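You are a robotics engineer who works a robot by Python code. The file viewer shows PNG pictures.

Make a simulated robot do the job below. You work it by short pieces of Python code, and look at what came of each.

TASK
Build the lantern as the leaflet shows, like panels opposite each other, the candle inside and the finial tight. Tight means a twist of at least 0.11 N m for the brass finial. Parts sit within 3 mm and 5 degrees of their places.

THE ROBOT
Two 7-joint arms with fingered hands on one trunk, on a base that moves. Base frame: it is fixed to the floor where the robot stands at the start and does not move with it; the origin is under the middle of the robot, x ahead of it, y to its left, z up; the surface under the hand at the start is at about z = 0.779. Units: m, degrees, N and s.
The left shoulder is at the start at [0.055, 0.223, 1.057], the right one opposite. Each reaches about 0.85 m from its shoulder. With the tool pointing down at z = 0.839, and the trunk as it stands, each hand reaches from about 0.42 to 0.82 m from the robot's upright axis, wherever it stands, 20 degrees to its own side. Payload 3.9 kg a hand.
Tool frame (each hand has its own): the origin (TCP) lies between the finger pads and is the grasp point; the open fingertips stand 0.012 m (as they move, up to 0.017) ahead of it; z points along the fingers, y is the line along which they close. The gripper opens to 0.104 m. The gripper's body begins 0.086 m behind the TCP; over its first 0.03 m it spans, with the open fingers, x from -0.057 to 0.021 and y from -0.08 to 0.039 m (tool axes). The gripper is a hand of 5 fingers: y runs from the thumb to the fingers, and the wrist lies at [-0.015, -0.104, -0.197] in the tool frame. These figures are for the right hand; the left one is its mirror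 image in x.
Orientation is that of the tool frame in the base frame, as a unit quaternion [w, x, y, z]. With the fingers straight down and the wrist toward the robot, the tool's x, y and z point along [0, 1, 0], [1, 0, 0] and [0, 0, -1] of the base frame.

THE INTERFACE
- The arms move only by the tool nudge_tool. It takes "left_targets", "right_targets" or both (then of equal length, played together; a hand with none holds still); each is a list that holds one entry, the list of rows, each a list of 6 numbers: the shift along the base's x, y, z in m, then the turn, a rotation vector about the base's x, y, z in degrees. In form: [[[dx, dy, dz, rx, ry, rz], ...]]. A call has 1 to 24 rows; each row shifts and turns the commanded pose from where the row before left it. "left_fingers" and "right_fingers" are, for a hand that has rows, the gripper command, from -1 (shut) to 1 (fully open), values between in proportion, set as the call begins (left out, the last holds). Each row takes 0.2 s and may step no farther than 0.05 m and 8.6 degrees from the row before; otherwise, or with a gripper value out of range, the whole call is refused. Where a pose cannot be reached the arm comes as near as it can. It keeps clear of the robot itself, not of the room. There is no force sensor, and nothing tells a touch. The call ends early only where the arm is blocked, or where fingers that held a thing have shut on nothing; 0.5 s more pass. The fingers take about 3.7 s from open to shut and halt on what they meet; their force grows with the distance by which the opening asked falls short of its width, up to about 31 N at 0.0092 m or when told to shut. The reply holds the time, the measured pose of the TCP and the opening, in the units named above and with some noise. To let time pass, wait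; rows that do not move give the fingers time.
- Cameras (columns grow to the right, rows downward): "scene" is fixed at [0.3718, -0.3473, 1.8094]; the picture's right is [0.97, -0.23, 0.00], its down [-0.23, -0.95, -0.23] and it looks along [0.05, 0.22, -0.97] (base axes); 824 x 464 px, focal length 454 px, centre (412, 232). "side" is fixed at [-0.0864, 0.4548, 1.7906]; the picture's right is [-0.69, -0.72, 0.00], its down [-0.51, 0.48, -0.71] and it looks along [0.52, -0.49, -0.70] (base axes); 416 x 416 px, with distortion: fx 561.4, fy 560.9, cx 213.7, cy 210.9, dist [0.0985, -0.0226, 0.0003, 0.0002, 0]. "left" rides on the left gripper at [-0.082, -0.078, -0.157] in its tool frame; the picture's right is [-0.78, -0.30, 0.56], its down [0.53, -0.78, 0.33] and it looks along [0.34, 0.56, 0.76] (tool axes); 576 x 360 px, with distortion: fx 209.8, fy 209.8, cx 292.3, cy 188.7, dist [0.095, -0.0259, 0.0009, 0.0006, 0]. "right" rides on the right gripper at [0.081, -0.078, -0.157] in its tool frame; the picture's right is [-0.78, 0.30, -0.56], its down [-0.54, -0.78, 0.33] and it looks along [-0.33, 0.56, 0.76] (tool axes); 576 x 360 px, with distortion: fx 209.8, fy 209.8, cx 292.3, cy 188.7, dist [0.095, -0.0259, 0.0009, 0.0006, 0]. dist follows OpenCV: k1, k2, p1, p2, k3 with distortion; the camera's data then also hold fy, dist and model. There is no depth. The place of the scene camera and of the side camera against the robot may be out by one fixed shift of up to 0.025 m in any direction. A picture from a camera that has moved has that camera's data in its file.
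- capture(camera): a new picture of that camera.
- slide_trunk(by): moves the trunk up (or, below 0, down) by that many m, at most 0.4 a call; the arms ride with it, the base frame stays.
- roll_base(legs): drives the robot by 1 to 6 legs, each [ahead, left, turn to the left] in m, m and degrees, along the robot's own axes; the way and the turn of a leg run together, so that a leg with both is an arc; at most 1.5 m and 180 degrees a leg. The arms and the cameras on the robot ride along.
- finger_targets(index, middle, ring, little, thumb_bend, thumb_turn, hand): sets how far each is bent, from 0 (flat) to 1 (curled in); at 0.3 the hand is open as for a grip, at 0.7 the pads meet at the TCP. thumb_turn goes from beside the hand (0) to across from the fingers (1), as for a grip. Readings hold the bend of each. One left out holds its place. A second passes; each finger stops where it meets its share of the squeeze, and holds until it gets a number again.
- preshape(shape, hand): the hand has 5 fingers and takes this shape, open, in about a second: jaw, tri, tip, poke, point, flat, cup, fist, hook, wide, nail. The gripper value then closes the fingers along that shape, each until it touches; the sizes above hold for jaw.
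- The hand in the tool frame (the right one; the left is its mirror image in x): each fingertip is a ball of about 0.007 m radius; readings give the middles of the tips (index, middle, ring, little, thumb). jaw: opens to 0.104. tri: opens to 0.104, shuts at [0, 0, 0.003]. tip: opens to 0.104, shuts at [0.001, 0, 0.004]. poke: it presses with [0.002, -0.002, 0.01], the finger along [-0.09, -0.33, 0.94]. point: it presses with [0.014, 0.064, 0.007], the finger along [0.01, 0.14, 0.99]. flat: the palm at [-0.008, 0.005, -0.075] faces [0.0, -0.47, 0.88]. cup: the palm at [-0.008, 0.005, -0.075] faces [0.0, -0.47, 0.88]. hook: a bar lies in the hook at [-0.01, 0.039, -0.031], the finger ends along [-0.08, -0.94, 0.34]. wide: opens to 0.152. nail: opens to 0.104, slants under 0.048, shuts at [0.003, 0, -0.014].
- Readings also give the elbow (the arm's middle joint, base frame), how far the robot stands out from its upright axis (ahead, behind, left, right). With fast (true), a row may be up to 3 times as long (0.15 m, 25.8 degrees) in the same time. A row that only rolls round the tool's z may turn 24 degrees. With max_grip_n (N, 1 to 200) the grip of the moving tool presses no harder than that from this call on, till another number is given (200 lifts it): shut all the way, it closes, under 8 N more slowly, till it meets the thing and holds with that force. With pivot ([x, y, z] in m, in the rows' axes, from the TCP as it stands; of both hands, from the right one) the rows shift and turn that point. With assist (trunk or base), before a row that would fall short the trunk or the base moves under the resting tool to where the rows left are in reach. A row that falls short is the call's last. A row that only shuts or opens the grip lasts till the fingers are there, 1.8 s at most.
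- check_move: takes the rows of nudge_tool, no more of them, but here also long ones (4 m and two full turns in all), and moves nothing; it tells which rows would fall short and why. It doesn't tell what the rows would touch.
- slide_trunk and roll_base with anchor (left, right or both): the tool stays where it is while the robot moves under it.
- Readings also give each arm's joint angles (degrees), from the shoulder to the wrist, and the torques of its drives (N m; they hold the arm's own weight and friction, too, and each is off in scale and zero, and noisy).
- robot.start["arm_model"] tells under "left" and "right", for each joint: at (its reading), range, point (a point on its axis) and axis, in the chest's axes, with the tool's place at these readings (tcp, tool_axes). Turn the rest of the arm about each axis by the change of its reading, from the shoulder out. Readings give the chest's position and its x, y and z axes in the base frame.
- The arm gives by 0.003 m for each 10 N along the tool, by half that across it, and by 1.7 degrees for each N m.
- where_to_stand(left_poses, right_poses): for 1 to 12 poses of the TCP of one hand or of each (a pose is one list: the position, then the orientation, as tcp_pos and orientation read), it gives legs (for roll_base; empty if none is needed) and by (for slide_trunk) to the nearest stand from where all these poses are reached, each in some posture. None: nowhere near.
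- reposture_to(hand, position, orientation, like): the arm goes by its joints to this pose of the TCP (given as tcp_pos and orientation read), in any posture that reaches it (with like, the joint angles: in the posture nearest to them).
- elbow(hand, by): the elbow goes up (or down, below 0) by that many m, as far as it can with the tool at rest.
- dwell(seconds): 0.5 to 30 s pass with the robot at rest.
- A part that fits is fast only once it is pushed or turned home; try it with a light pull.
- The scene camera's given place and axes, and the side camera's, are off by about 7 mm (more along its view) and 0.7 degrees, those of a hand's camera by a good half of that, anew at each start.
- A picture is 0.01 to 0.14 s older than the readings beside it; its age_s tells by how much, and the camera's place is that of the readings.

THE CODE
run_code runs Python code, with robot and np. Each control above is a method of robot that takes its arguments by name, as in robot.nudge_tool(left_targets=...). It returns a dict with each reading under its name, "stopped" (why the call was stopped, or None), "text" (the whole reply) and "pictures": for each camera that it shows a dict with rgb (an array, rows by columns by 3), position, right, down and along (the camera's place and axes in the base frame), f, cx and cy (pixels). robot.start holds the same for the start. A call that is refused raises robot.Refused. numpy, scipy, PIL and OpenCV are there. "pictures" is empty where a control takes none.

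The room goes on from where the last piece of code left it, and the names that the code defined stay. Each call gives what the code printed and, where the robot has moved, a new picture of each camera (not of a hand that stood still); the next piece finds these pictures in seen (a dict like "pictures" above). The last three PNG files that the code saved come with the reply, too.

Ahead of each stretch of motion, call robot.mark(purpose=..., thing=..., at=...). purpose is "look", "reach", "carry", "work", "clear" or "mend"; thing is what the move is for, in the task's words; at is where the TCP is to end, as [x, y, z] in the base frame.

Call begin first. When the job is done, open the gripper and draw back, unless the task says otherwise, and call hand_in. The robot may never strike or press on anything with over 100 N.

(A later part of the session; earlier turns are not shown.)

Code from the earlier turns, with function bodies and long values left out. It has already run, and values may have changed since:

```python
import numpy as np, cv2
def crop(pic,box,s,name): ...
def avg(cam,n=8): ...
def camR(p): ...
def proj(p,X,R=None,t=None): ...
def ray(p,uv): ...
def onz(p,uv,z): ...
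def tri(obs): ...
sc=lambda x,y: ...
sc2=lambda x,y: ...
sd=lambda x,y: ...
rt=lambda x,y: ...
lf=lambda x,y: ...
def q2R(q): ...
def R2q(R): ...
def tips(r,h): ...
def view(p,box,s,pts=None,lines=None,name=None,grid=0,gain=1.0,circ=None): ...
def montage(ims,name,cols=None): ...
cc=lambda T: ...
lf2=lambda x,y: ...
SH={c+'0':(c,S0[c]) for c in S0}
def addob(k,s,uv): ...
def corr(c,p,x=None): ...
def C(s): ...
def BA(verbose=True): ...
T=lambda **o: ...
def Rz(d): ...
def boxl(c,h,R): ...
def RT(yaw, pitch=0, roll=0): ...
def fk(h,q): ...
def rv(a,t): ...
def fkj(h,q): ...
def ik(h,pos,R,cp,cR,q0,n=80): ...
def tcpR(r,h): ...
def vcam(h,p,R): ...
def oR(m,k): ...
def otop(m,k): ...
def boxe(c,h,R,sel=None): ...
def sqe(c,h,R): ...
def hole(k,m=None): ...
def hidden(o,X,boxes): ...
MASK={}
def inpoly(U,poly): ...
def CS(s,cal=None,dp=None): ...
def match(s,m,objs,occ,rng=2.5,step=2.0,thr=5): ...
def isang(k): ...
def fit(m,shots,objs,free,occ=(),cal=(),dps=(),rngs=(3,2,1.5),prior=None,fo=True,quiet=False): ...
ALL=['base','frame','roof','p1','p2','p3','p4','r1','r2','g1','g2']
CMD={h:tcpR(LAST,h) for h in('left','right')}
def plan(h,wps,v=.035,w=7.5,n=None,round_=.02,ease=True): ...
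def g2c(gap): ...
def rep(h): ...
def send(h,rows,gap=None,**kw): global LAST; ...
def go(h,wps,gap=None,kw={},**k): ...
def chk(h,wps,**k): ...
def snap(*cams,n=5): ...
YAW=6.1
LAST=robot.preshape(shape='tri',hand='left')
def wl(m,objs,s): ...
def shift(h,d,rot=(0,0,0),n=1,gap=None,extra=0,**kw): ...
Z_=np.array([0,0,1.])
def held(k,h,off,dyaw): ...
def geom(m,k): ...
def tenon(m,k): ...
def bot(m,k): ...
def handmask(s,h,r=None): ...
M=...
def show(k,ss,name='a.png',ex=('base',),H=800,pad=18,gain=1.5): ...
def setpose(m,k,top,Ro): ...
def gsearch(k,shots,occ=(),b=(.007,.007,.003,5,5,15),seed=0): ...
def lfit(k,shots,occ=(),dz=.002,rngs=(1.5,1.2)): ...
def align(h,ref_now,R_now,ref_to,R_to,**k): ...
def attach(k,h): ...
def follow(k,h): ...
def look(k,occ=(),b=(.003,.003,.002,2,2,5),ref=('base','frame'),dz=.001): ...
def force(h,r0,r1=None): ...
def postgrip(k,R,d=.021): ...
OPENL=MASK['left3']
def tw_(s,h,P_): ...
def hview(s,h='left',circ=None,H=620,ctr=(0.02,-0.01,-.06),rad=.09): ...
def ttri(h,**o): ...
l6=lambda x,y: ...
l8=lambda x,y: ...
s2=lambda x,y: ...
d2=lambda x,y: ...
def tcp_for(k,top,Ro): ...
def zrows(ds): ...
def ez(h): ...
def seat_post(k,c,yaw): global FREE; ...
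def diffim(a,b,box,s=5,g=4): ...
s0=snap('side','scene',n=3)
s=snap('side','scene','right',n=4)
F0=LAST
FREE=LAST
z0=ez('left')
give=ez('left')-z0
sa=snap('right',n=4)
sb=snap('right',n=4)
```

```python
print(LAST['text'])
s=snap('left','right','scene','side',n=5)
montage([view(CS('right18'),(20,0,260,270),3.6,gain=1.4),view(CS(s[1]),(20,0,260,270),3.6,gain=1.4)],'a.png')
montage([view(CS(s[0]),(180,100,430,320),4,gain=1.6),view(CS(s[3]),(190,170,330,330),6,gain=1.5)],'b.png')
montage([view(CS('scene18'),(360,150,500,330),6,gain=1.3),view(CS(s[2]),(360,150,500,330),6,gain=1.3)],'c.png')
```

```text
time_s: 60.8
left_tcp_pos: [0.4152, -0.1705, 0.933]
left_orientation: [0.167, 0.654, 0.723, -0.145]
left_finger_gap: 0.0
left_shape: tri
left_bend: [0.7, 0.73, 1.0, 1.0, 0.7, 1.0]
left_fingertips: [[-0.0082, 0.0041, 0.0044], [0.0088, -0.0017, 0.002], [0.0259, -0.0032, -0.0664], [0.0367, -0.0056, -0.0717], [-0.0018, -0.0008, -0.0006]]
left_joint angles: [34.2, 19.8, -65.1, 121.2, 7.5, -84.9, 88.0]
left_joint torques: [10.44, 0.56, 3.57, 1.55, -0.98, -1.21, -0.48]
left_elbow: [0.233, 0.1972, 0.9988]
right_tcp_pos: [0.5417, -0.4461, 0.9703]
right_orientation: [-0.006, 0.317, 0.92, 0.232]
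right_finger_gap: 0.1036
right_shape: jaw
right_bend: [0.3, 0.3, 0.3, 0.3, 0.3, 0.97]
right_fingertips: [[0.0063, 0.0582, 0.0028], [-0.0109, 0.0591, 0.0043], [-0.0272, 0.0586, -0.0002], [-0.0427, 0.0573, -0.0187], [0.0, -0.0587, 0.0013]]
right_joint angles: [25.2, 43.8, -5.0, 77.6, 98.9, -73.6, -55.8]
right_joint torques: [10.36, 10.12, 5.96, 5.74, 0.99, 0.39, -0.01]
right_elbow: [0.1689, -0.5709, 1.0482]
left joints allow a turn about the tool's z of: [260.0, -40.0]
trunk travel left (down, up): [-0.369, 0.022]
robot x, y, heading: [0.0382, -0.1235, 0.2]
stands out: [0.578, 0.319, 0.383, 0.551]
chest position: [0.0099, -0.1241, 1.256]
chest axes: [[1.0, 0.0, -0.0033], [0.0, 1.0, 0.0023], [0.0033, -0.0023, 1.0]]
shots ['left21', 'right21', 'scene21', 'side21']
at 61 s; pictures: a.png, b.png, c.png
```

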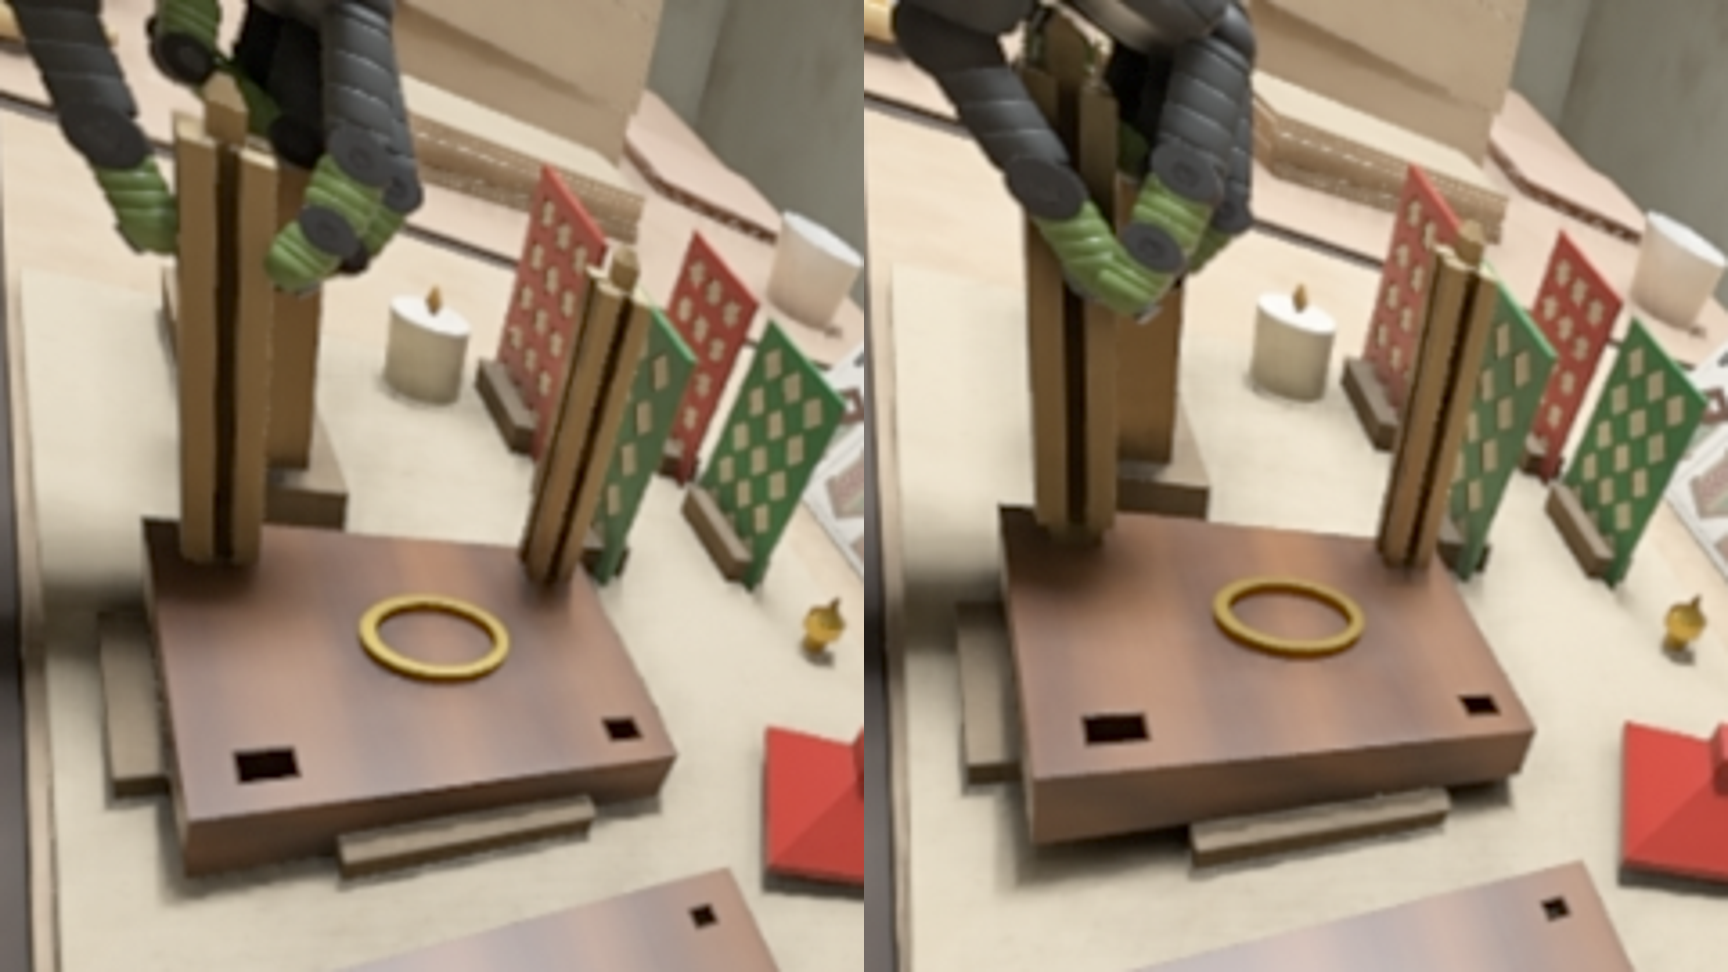

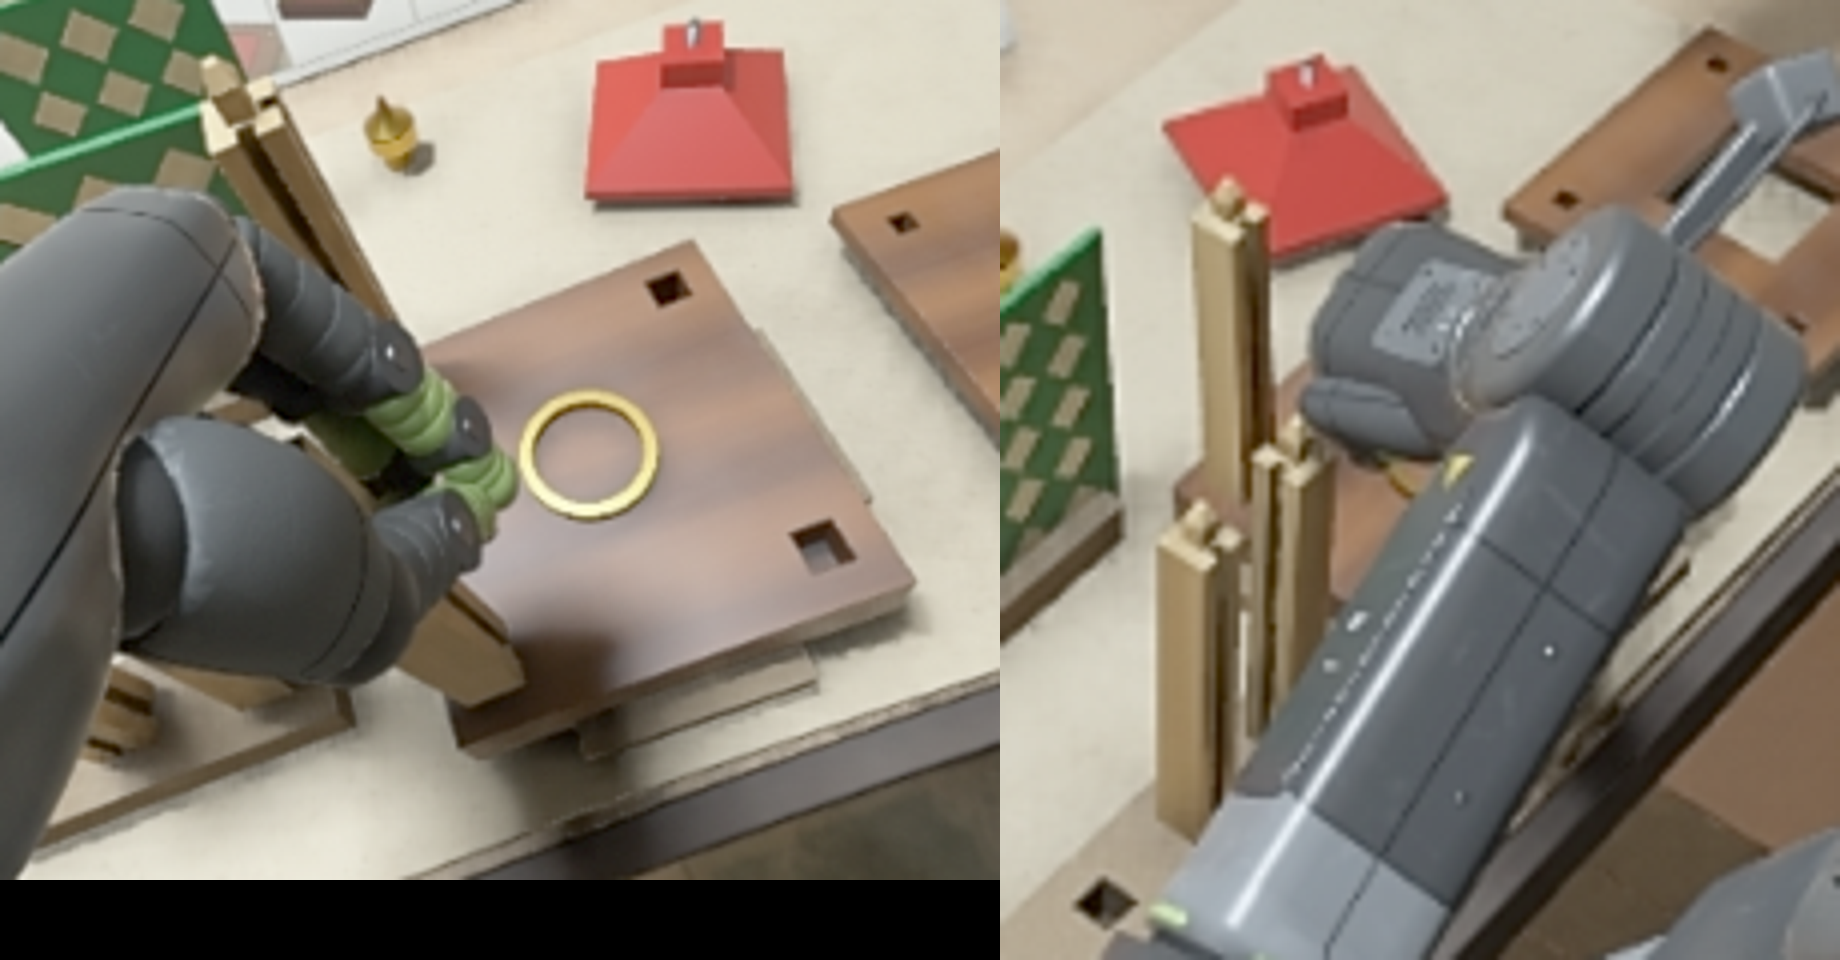

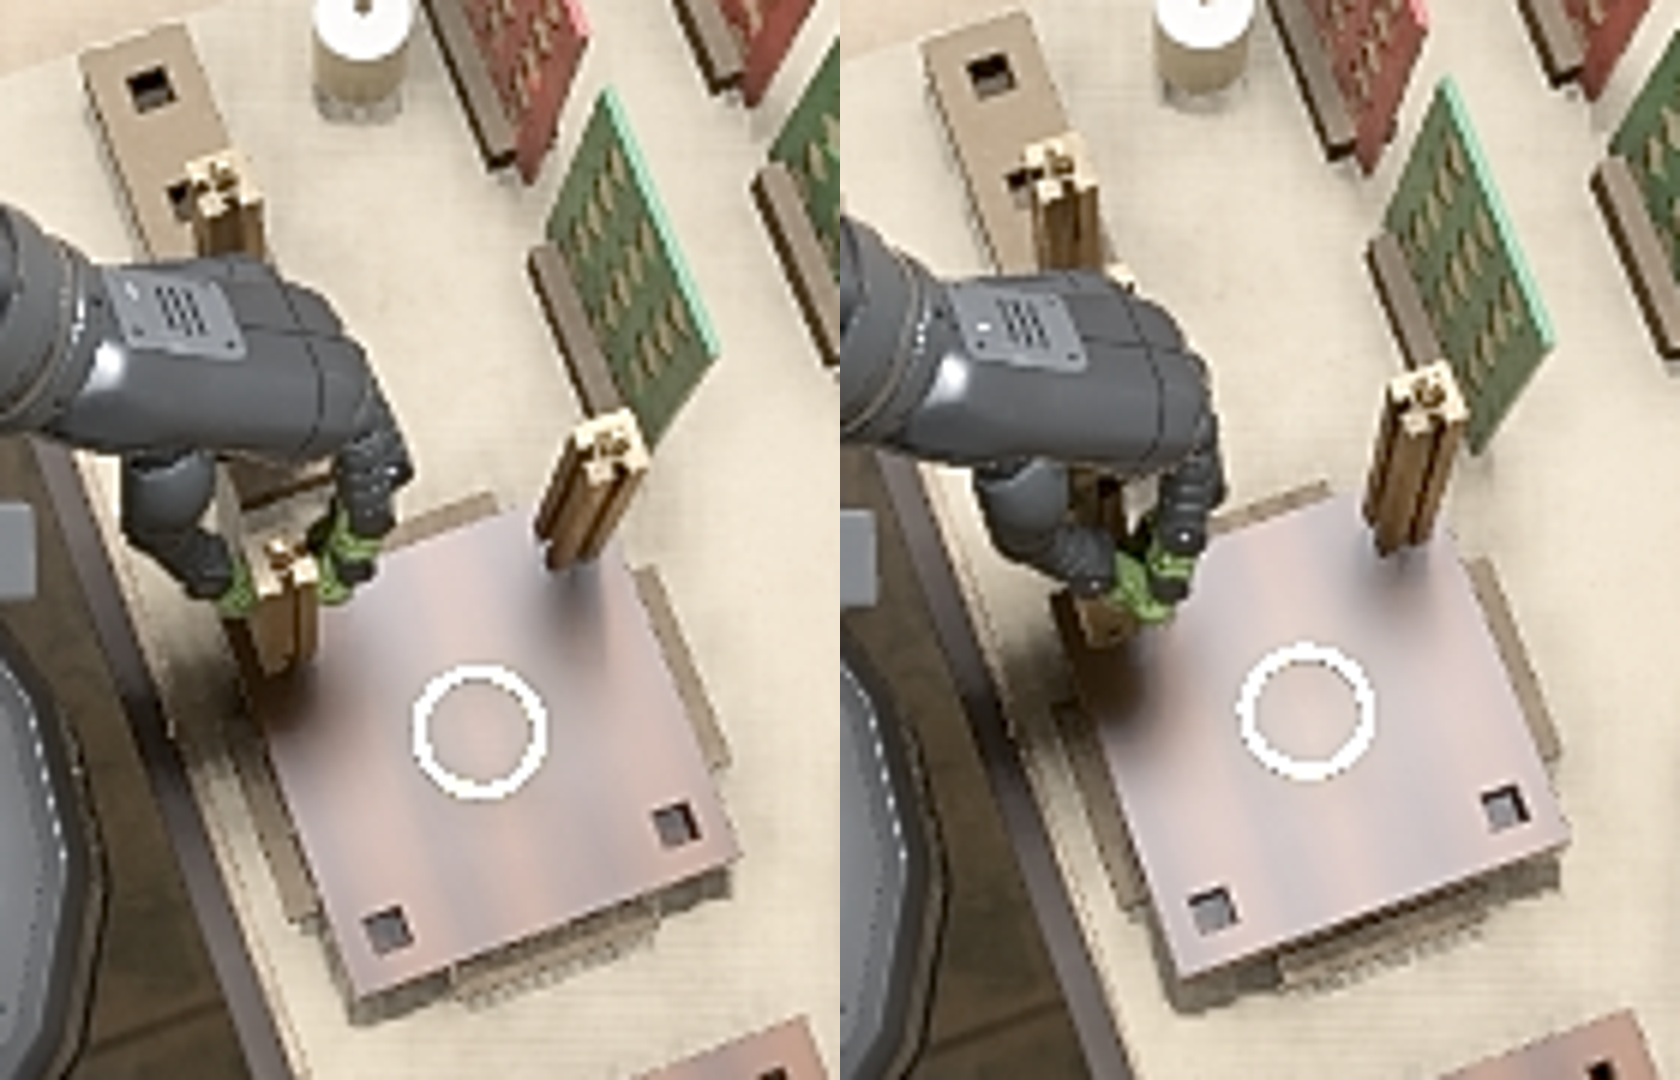

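```python
robot.mark(purpose='mend',thing='post',at=[0.413,-0.168,0.95])
send('left',[[0,0,.002,0,0,0],[0,0,.002,0,0,0]]+[[0]*6]*5,gap=.046,max_grip_n=20)
s=snap('left','right','scene','side',n=5)
montage([view(CS(s[1]),(20,0,260,270),3.6,gain=1.4),view(CS(s[0]),(200,100,430,320),4,gain=1.6)],'a.png')
```

```text
left t 62.4 tcp [ 0.4135 -0.1675  0.9339] err mm [-1.   0.9  0.1] rot [ 0.18 -0.03  0.35] gap 0.0474 stopped None
   q [34.6, 19.5, -65.0, 121.4, 8.0, -86.3, 87.7] tq [11.84, -2.09, 4.17, 2.55, -1.13, 0.13, -0.22]
shots ['left22', 'right22', 'scene22', 'side22']
at 63 s; pictures: scene, left, side, a.png
```

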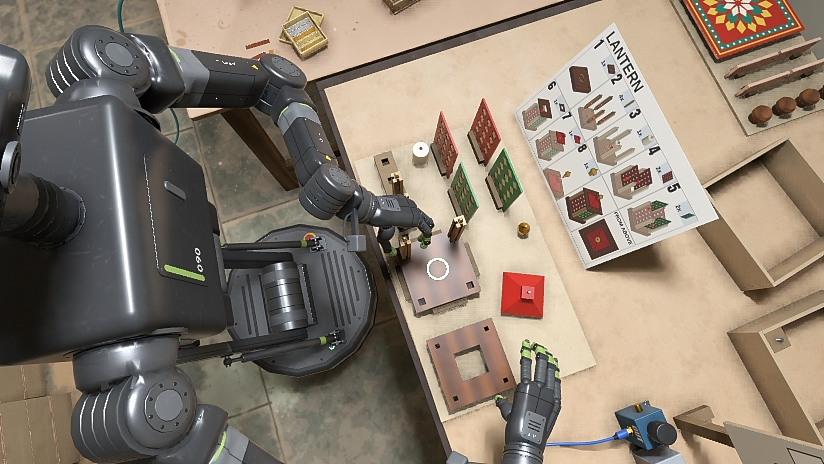

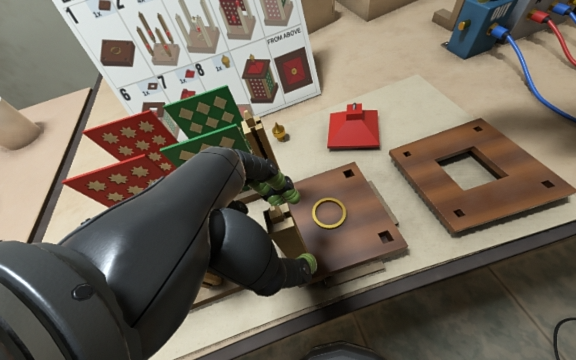

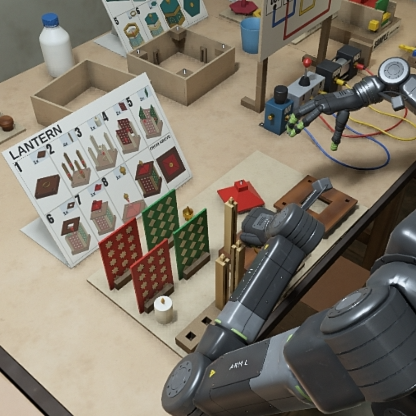

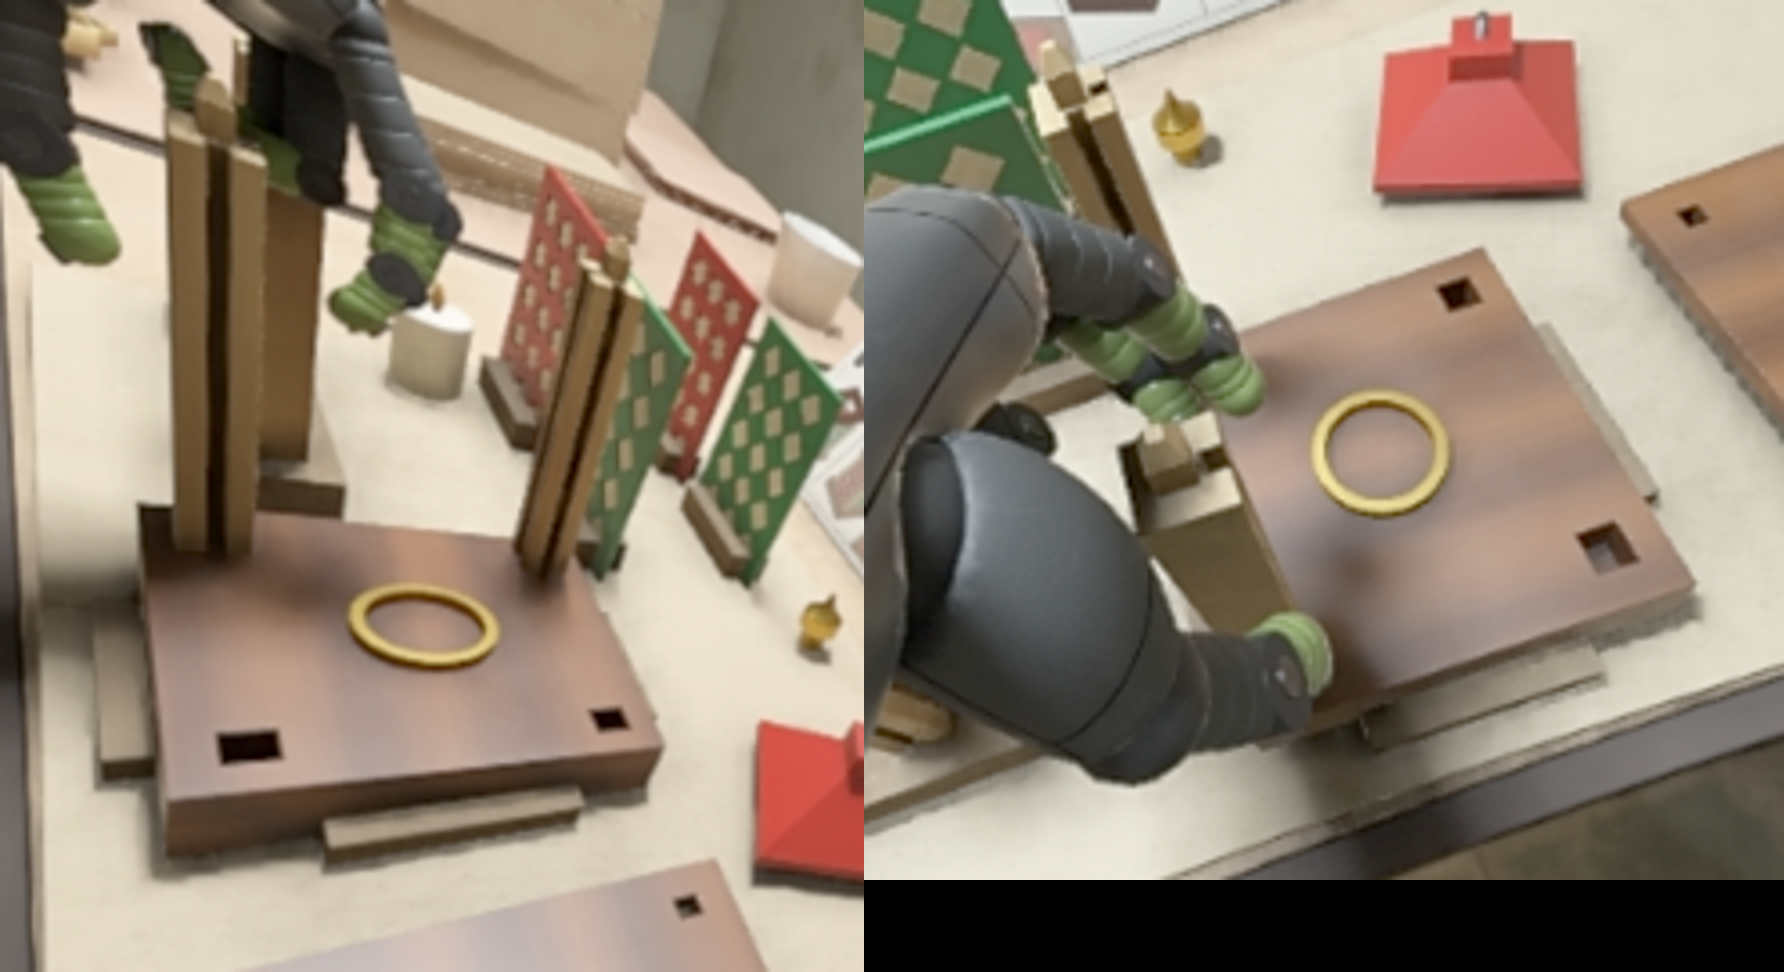

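```python
def rigid(keys,dx,dy,dyaw,c):
    R=Rz(dyaw)[:2,:2]
    for k in keys:
        p=R@(np.array([M[k+'x'],M[k+'y']])-c)+c+[dx,dy]; M[k+'x'],M[k+'y']=p; M[k+'yaw']+=dyaw
setpose(M,'p3',hole('mp')+Z_*M['plen'],Rz(YAW)); M['p3bot']=0
MASK['left22']=OPENL; handmask('right22','left'); handmask('scene22','left')
MASK['side22']=[[(238,205),(335,165),(416,180),(416,416),(150,416),(165,365),(200,340),(245,270)]]
# rigid shift of the mat from the scene pictures
g0=cv2.cvtColor(SH['scene18'][1]['rgb'],7); g1=cv2.cvtColor(SH['scene22'][1]['rgb'],7)
X=np.array([hole('mm'),hole('pm'),[M['bx'],M['by'],.825],[.6838,-.1703,.82],[.645,-.313,.85],[.4982,.0545,.84],[.5449,-.3657,.815],[.4459,-.4884,.815]])
u0=proj(CS('scene22'),X).astype(np.float32); u1=cv2.calcOpticalFlowPyrLK(g0,g1,u0,None,winSize=(21,21),maxLevel=1)[0]
Y=np.array([onz(CS('scene22'),u,x[2]) for u,x in zip(u1,X)]); print((Y-X)*1000)
a=X[:,:2]-X[:,:2].mean(0); b=Y[:,:2]-Y[:,:2].mean(0); dy=np.degrees(np.arctan2((a[:,0]*b[:,1]-a[:,1]*b[:,0]).sum(),(a*b).sum())); print(dy)
rigid(['b','f','r','p1','p2','p3','p4','r1','r2','g1','g2'],*(Y-X).mean(0)[:2],dy,X[:,:2].mean(0))
free=['bx','by','bz','byaw','fx','fy','fyaw','rx','ry','ryaw','p3dz','p4dz']
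for k in['p1','p2','p3','p4']: free+=[k+'x',k+'y',k+'yaw',k+'a',k+'b']
for k in['r1','r2','g1','g2']: free+=[k+'x',k+'y',k+'yaw',k+'b']
M=fit(M,['scene22','side22','left22','right22'],ALL,free,dps=['left22','right22'],rngs=(2.5,1.5,1.2),prior={'bz':.0002,'p1yaw':1,'p2yaw':1})
print(otop(M,'p3')-hole('mp'),otop(M,'p4')-hole('pp'))
montage([view(CS('right22'),(20,0,290,300),3.4,lines=wl(M,ALL,'right22'),gain=1.3),view(CS('left22'),(200,100,430,320),4,lines=wl(M,['base','p3','p4','roof'],'left22'),gain=1.3)],'a.png')
```

```text
[[-3.8683  8.3169  0.    ]
 [-3.6506  5.9902  0.    ]
 [-2.8237  7.3714  0.    ]
 [-1.1882  2.8124 -0.    ]
 [-3.811   3.8003  0.    ]
 [ 2.3599  6.1073  0.    ]
 [-4.6302  5.1396  0.    ]
 [-6.8057  6.9364  0.    ]]
-1.0060240153683726
{'scene22': (744, 0.12), 'side22': (527, 0.15), 'left22': (903, 0.13), 'right22': (1120, 0.14)}
bx 470.4±0.1; by -213.3±0.1; bz 819.0±0.1; byaw 4.98±0.08; fx 489.8±0.1; fy -422.7±0.1; fyaw 5.06±0.06; rx 641.3±0.2; ry -310.5±0.2; ryaw -20.02±0.28; p3dz 3.6±0.9; p4dz 5.6±0.3; p1x 428.5±0.6; p1y -80.9±0.7; p1yaw 4.86±0.90; p1a -0.21±0.45; p1b -0.03±0.29; p2x 424.7±0.4; p2y -33.6±0.4; p2yaw 5.54±0.83; p2a 0.02±0.29; p2b 0.18±0.25; p3x 410.1±0.4; p3y -161.3±0.4; p3yaw 1.74±1.70; p3a -8.09±0.48; p3b 0.29±0.30; p4x 521.4±0.2; p4y -152.4±0.2; p4yaw -84.75±0.72; p4a -0.07±0.14; p4b -0.22±0.21; r1x 554.9±0.1; r1y 43.7±0.3; r1yaw 5.21±0.18; r1b 2.77±0.18; r2x 649.2±0.2; r2y 52.5±0.3; r2yaw 4.81±0.24; r2b 2.99±0.25; g1x 565.6±0.1; g1y -75.1±0.3; g1yaw 4.95±0.20; g1b 2.83±0.19; g2x 660.1±0.2; g2y -66.7±0.3; g2yaw 4.73±0.23; g2b 2.81±0.23
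left22 [ 0.4486 -0.4464  1.5082] [-0.0476 -0.1863 -0.0818]
right22 [ 0.3715  0.237  -0.5014] [-0.0599 -0.0452 -0.0877]
[0.0003 0.0012 0.1478] [0.0002 0.0004 0.1498]
at 63 s; pictures: a.png
```

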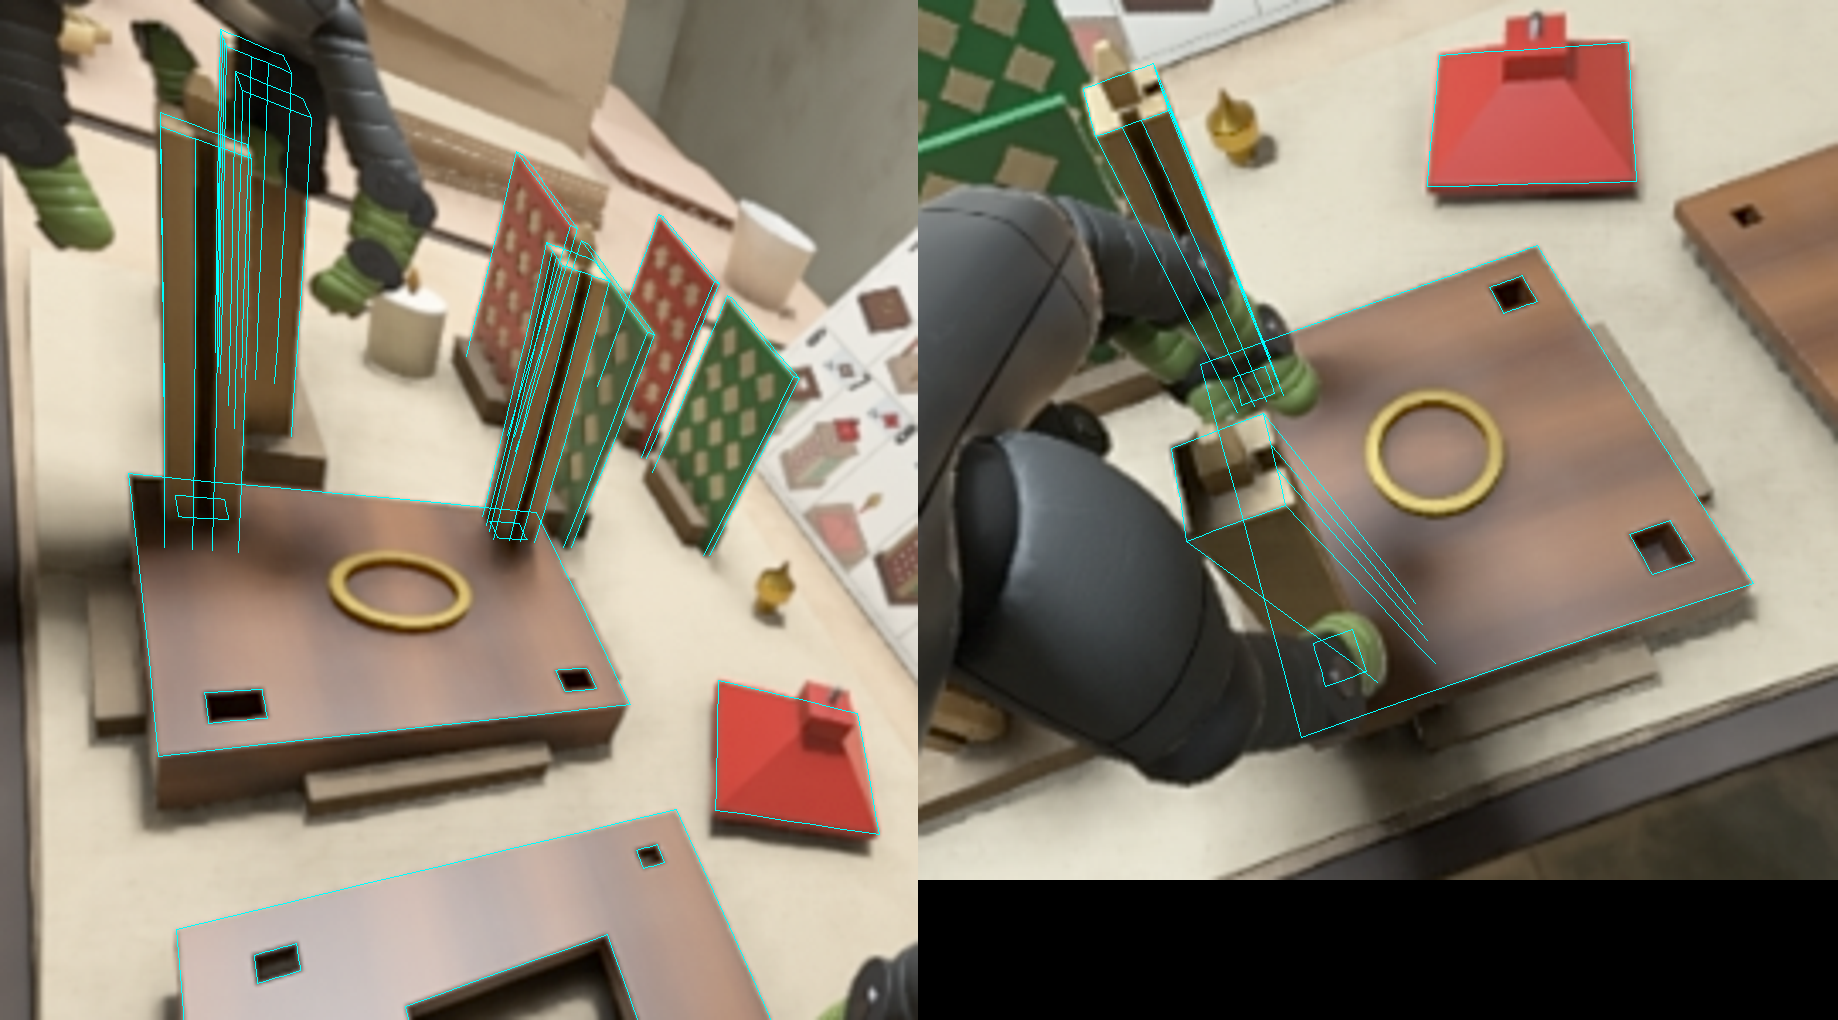

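```python
YAW=M['byaw']; U_=Rz(YAW)[:,0]; V_=Rz(YAW)[:,1]
setpose(M,'p3',hole('mp')+Z_*M['plen']+[.0003,.001,0],Rz(YAW))
Rp=RT(YAW,0,-3); PC=np.array([-.0006,.0008,.0105])   # point of the tool that lands on the middle of the post's top
tp=otop(M,'p3')-Rp@PC
p0=CMD['left'][0].copy()
wps=[(np.r_[tp[:2],p0[2]+.03],RT(YAW,0,-18)),(tp+Z_*.022,Rp)]
chk('left',wps+[(tp-Z_*.02,Rp)])
robot.mark(purpose='work',thing='post',at=list(tp))
go('left',wps,v=.015,w=5,gap=.034)
go('left',[(tp+Z_*.018,Rp)],n=6,gap=.005)
print(LAST['left_fingertips'])
s=snap('left','right',n=4)
montage([view(CS(s[1]),(30,0,150,120),7,gain=1.5,lines=wl(M,['p3'],s[1]),circ=cc(tips(LAST,'left')[[0,1,4]])),view(CS(s[0]),(250,180,370,300),7,gain=1.6,lines=wl(M,['p3'],s[0]),circ=cc(tips(LAST,'left')[[0,1,4]]))],'a.png')
```

```text
6 every row is in reach
left fingertips at the last pose, as now bent (base frame): [[0.44, -0.167, 0.955], [0.438, -0.149, 0.954], [0.399, -0.133, 1.013], [0.397, -0.121, 1.017], [0.377, -0.164, 0.955]]
left t 64.3 tcp [ 0.4097 -0.1605  1.0002] err mm [ 0.4 -0.1 -0.2] rot [ 0.11 -0.67  0.23] gap 0.035 stopped None
   q [57.4, 9.5, -73.1, 119.0, 23.5, -114.6, 88.0] tq [13.95, -2.64, 4.97, 0.48, -1.05, -0.23, -0.16]
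left t 66.4 tcp [ 0.4092 -0.1606  0.9971] err mm [-0.1 -0.2  0.7] rot [ 0.02 -0.59  0.23] gap 0.005 stopped None
   q [65.4, 11.5, -80.6, 118.9, 31.0, -110.1, 96.7] tq [14.78, -2.0, 5.64, 0.39, -1.13, -0.34, -0.15]
[[-0.0086, 0.0091, 0.0032], [0.0089, 0.0094, 0.0033], [0.0244, -0.0071, -0.056], [0.0371, -0.0083, -0.062], [-0.0008, -0.0113, 0.0029]]
shots ['left23', 'right23']
at 66 s; pictures: scene, left, side, a.png
```

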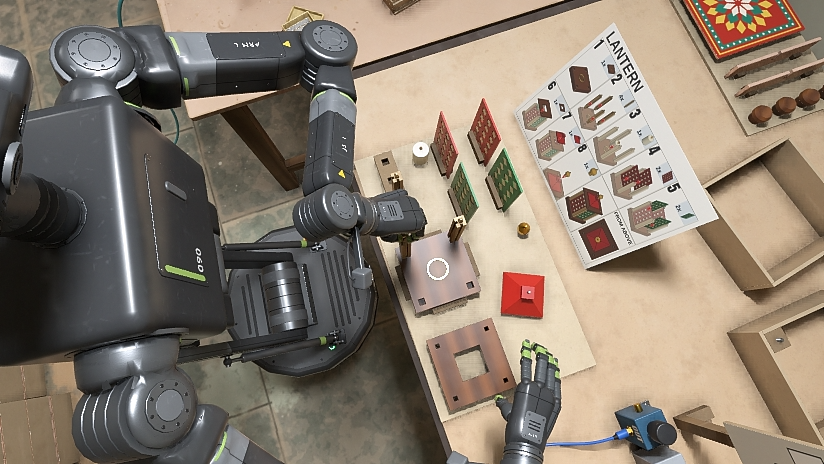

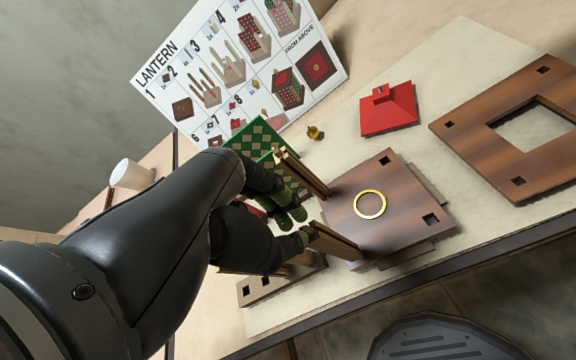

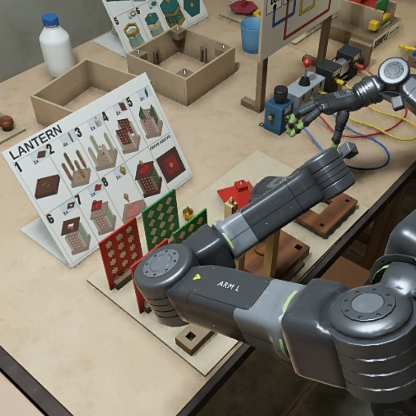

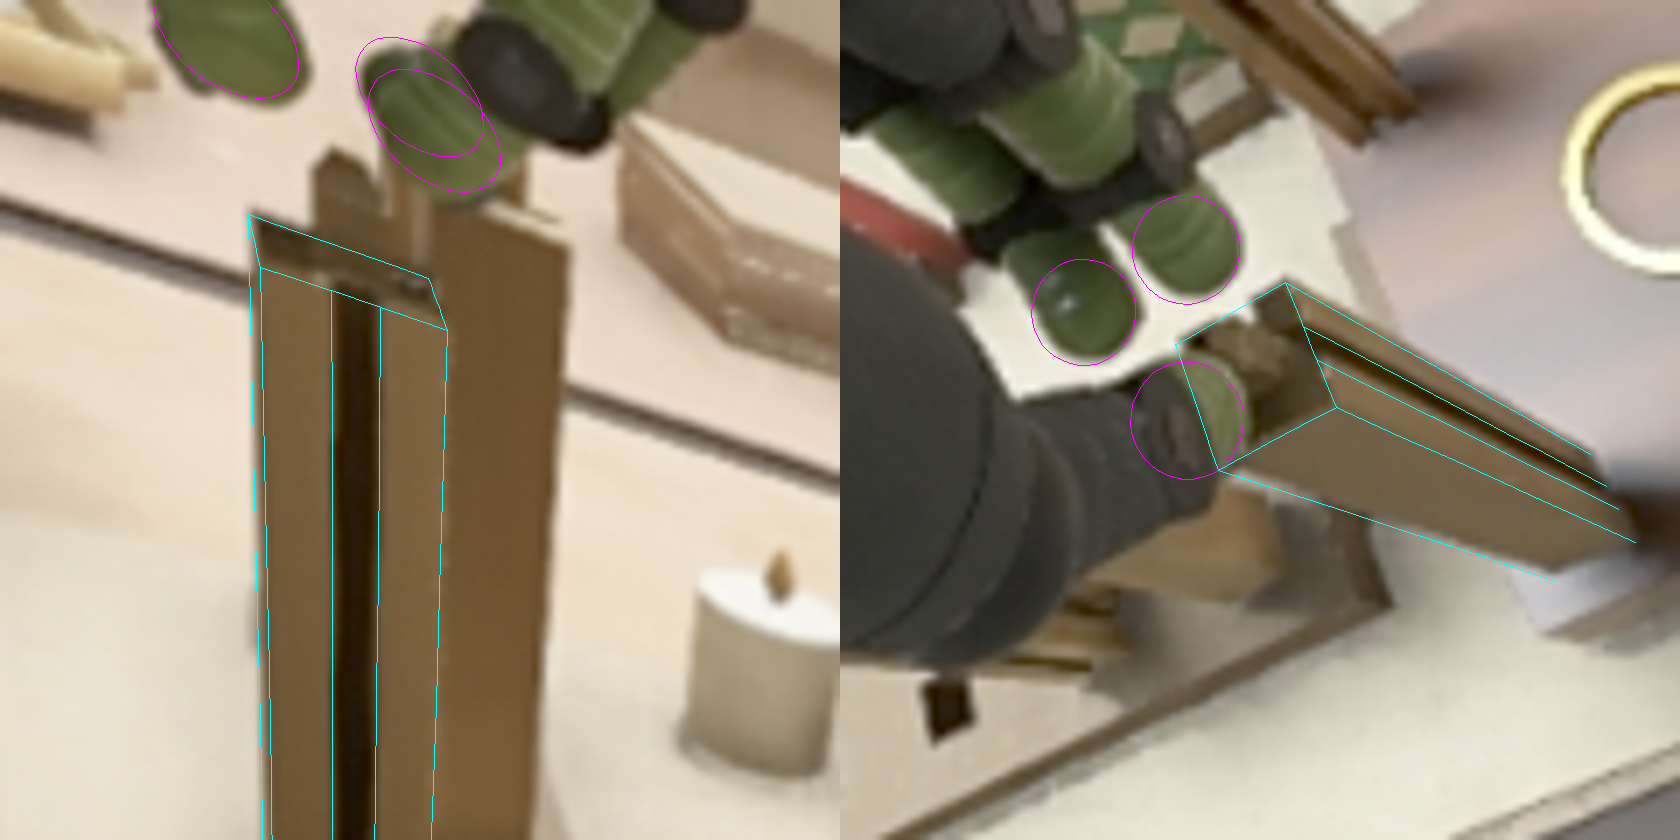

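```python
FREE=LAST
send('left',zrows([-.004,-.006,-.006,-.004,-.003,-.003,-.002])); F=force('left',FREE); print(LAST['left_fingertips'])
s=snap('left','right',n=4)
montage([view(CS(s[1]),(30,0,150,120),7,gain=1.5,lines=wl(M,['p3'],s[1]),circ=cc(tips(LAST,'left')[[0,1,4]])),view(CS(s[0]),(250,180,370,300),7,gain=1.6,lines=wl(M,['p3'],s[0]),circ=cc(tips(LAST,'left')[[0,1,4]]))],'a.png')
```

```text
left t 68.3 tcp [ 0.4109 -0.16    0.9794] err mm [ 1.6  0.4 11. ] rot [-0.04 -0.84  0.31] gap 0.0035 stopped None
   q [67.0, 12.3, -85.3, 117.6, 31.1, -106.1, 100.0] tq [7.78, -0.93, -0.84, -2.01, 1.2, -0.53, -0.33]
   ext F [ 1.   0.9 19.7] T [-0.22  0.02 -0.19]
[[-0.0087, 0.0103, 0.0043], [0.0086, 0.0084, 0.0033], [0.0244, -0.0071, -0.056], [0.0371, -0.0083, -0.062], [0.0, -0.0111, 0.0038]]
shots ['left24', 'right24']
at 68 s; pictures: scene, left, side, a.png
```

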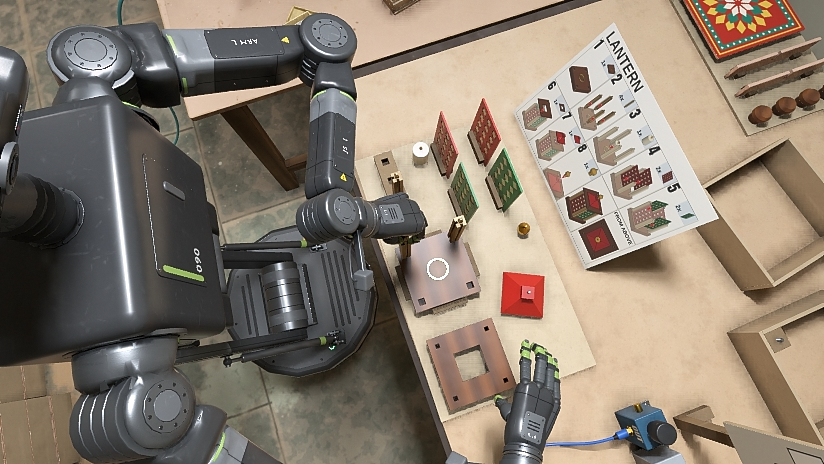

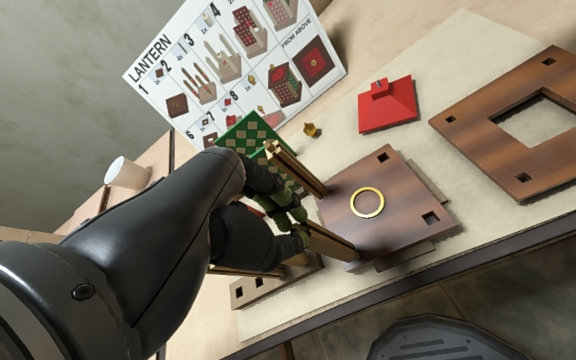

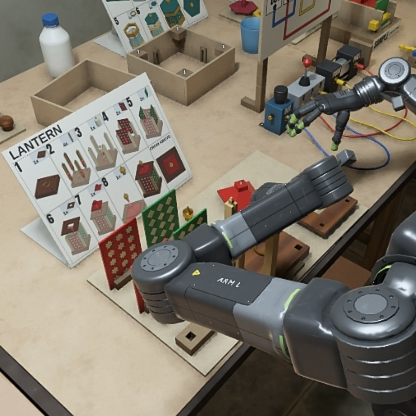

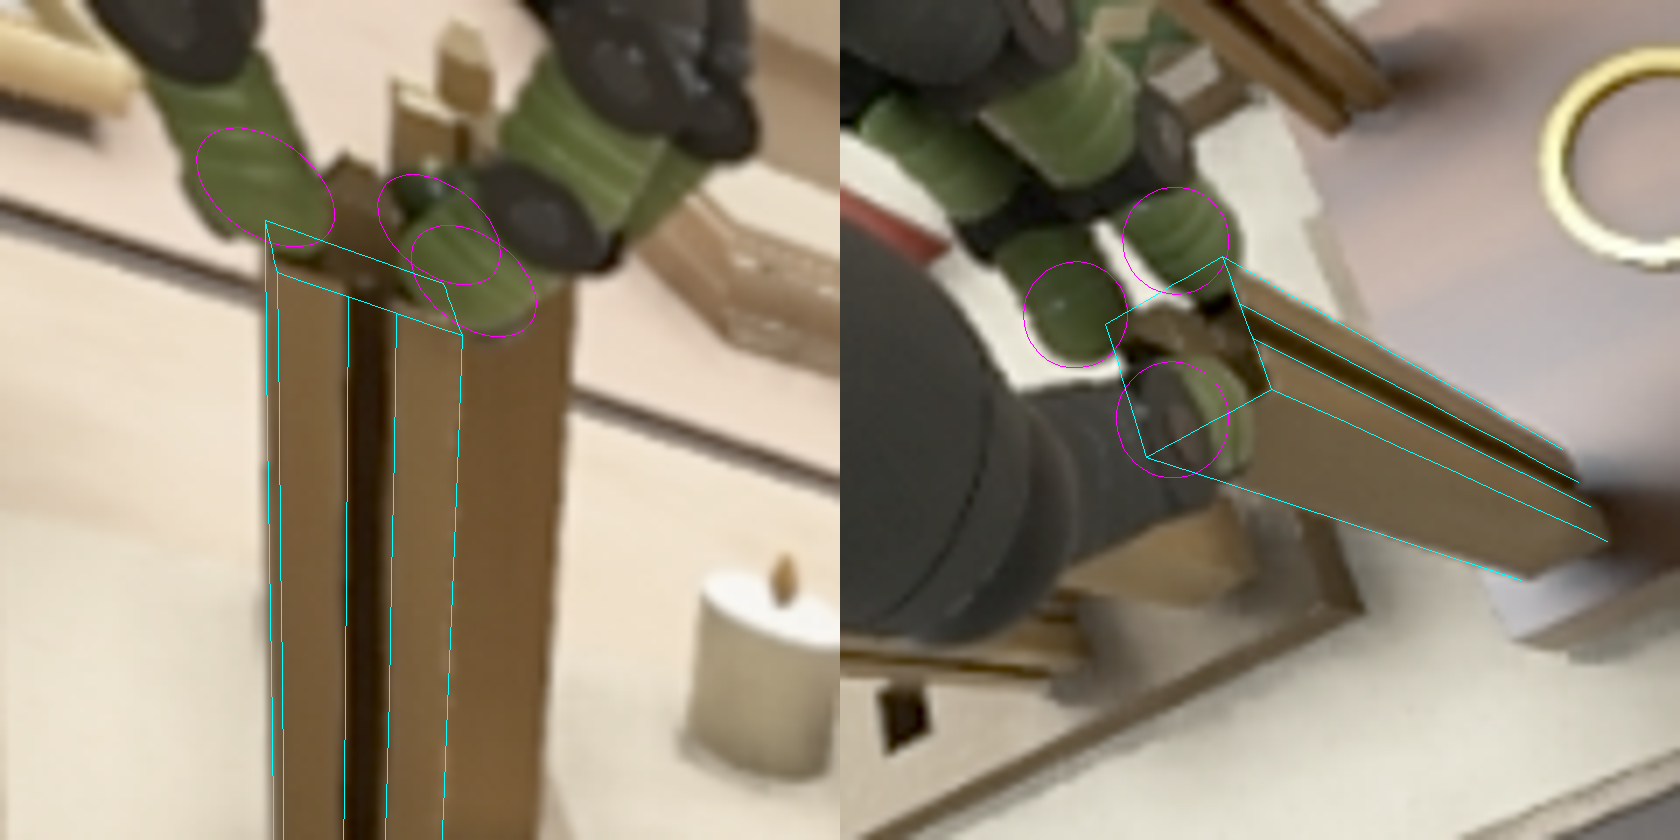

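```python
send('left',zrows([-.0015,-.0015])); F=force('left',FREE); print(LAST['left_fingertips'])
send('left',zrows([.004,.006,.005,.002,0,0]),gap=.036)
Rq=RT(YAW,0,-12); GC=np.array([-.0005,-.002,.003]); g=postgrip('p3',Rq,d=.011)
go('left',[(g,Rq)],v=.01,w=4); FREE=LAST; z0=ez('left')
send('left',[[0]*6],gap=0,max_grip_n=14); print(LAST['left_fingertips']); force('left',FREE)
sa=snap('right',n=4)
send('left',zrows([.002,.0015])); force('left',FREE); print('pull give',ez('left')-z0)
sb=snap('right',n=4); diffim(sa[0],sb[0],(40,20,240,260),4).save('a.png')
```

```text
left t 69.3 tcp [ 0.4115 -0.1605  0.9797] err mm [ 2.2 -0.1 14.3] rot [-0.03 -1.16  0.24] gap 0.0061 stopped None
   q [66.9, 12.2, -85.5, 117.5, 30.6, -106.2, 100.0] tq [5.03, -0.67, -2.97, -2.52, 2.15, -0.29, -0.33]
   ext F [ 1.8  1.6 26.6] T [-0.11 -0.03 -0.2 ]
[[-0.0092, 0.009, 0.0039], [0.0087, 0.0063, 0.002], [0.0244, -0.0071, -0.056], [0.0371, -0.0083, -0.062], [-0.0009, -0.0119, 0.0031]]
left t 70.7 tcp [ 0.4096 -0.1594  0.9821] err mm [ 0.3  1.  -0.3] rot [ 0.24 -0.01  0.38] gap 0.0383 stopped None
   q [70.3, 12.5, -87.5, 118.0, 34.7, -105.0, 102.7] tq [14.35, -1.68, 6.38, 0.0, -1.11, -0.56, -0.19]
left t 72.0 tcp [ 0.4119 -0.1598  0.9606] err mm [-0.2  0.4  0.8] rot [ 0.3  -0.08  0.33] gap 0.0383 stopped None
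   q [65.5, 18.3, -88.2, 120.5, 27.7, -95.4, 105.5] tq [14.57, -1.99, 5.79, 0.69, -1.27, -0.25, -0.2]
left t 73.9 tcp [ 0.412  -0.1597  0.9602] err mm [-0.1  0.5  0.4] rot [ 0.14 -0.09  0.33] gap 0.0134 stopped None
   q [65.4, 18.3, -88.2, 120.5, 27.6, -95.3, 105.6] tq [14.25, -1.66, 5.5, 0.42, -1.08, -0.43, -0.22]
[[-0.0093, 0.0119, 0.0046], [0.0078, 0.0125, 0.0038], [0.0248, -0.0069, -0.0612], [0.0364, -0.0065, -0.0667], [0.0001, -0.0168, 0.0034]]
   ext F [-0.1 -0.6  0.7] T [-0.03 -0.12 -0.02]
shots ['right25']
left t 74.9 tcp [ 0.4115 -0.1615  0.9627] err mm [-0.6 -1.3 -0.6] rot [ 0.3  -0.08  0.33] gap 0.0134 stopped None
   q [65.6, 18.3, -87.8, 120.7, 28.1, -95.7, 105.4] tq [14.99, -2.06, 5.88, 0.07, -1.2, -0.41, -0.23]
   ext F [-1.3  0.5 -0.2] T [-0.24 -0.31 -0.06]
pull give -0.0013999999999999568
shots ['right26']
at 75 s; pictures: scene, left, side, a.png
```

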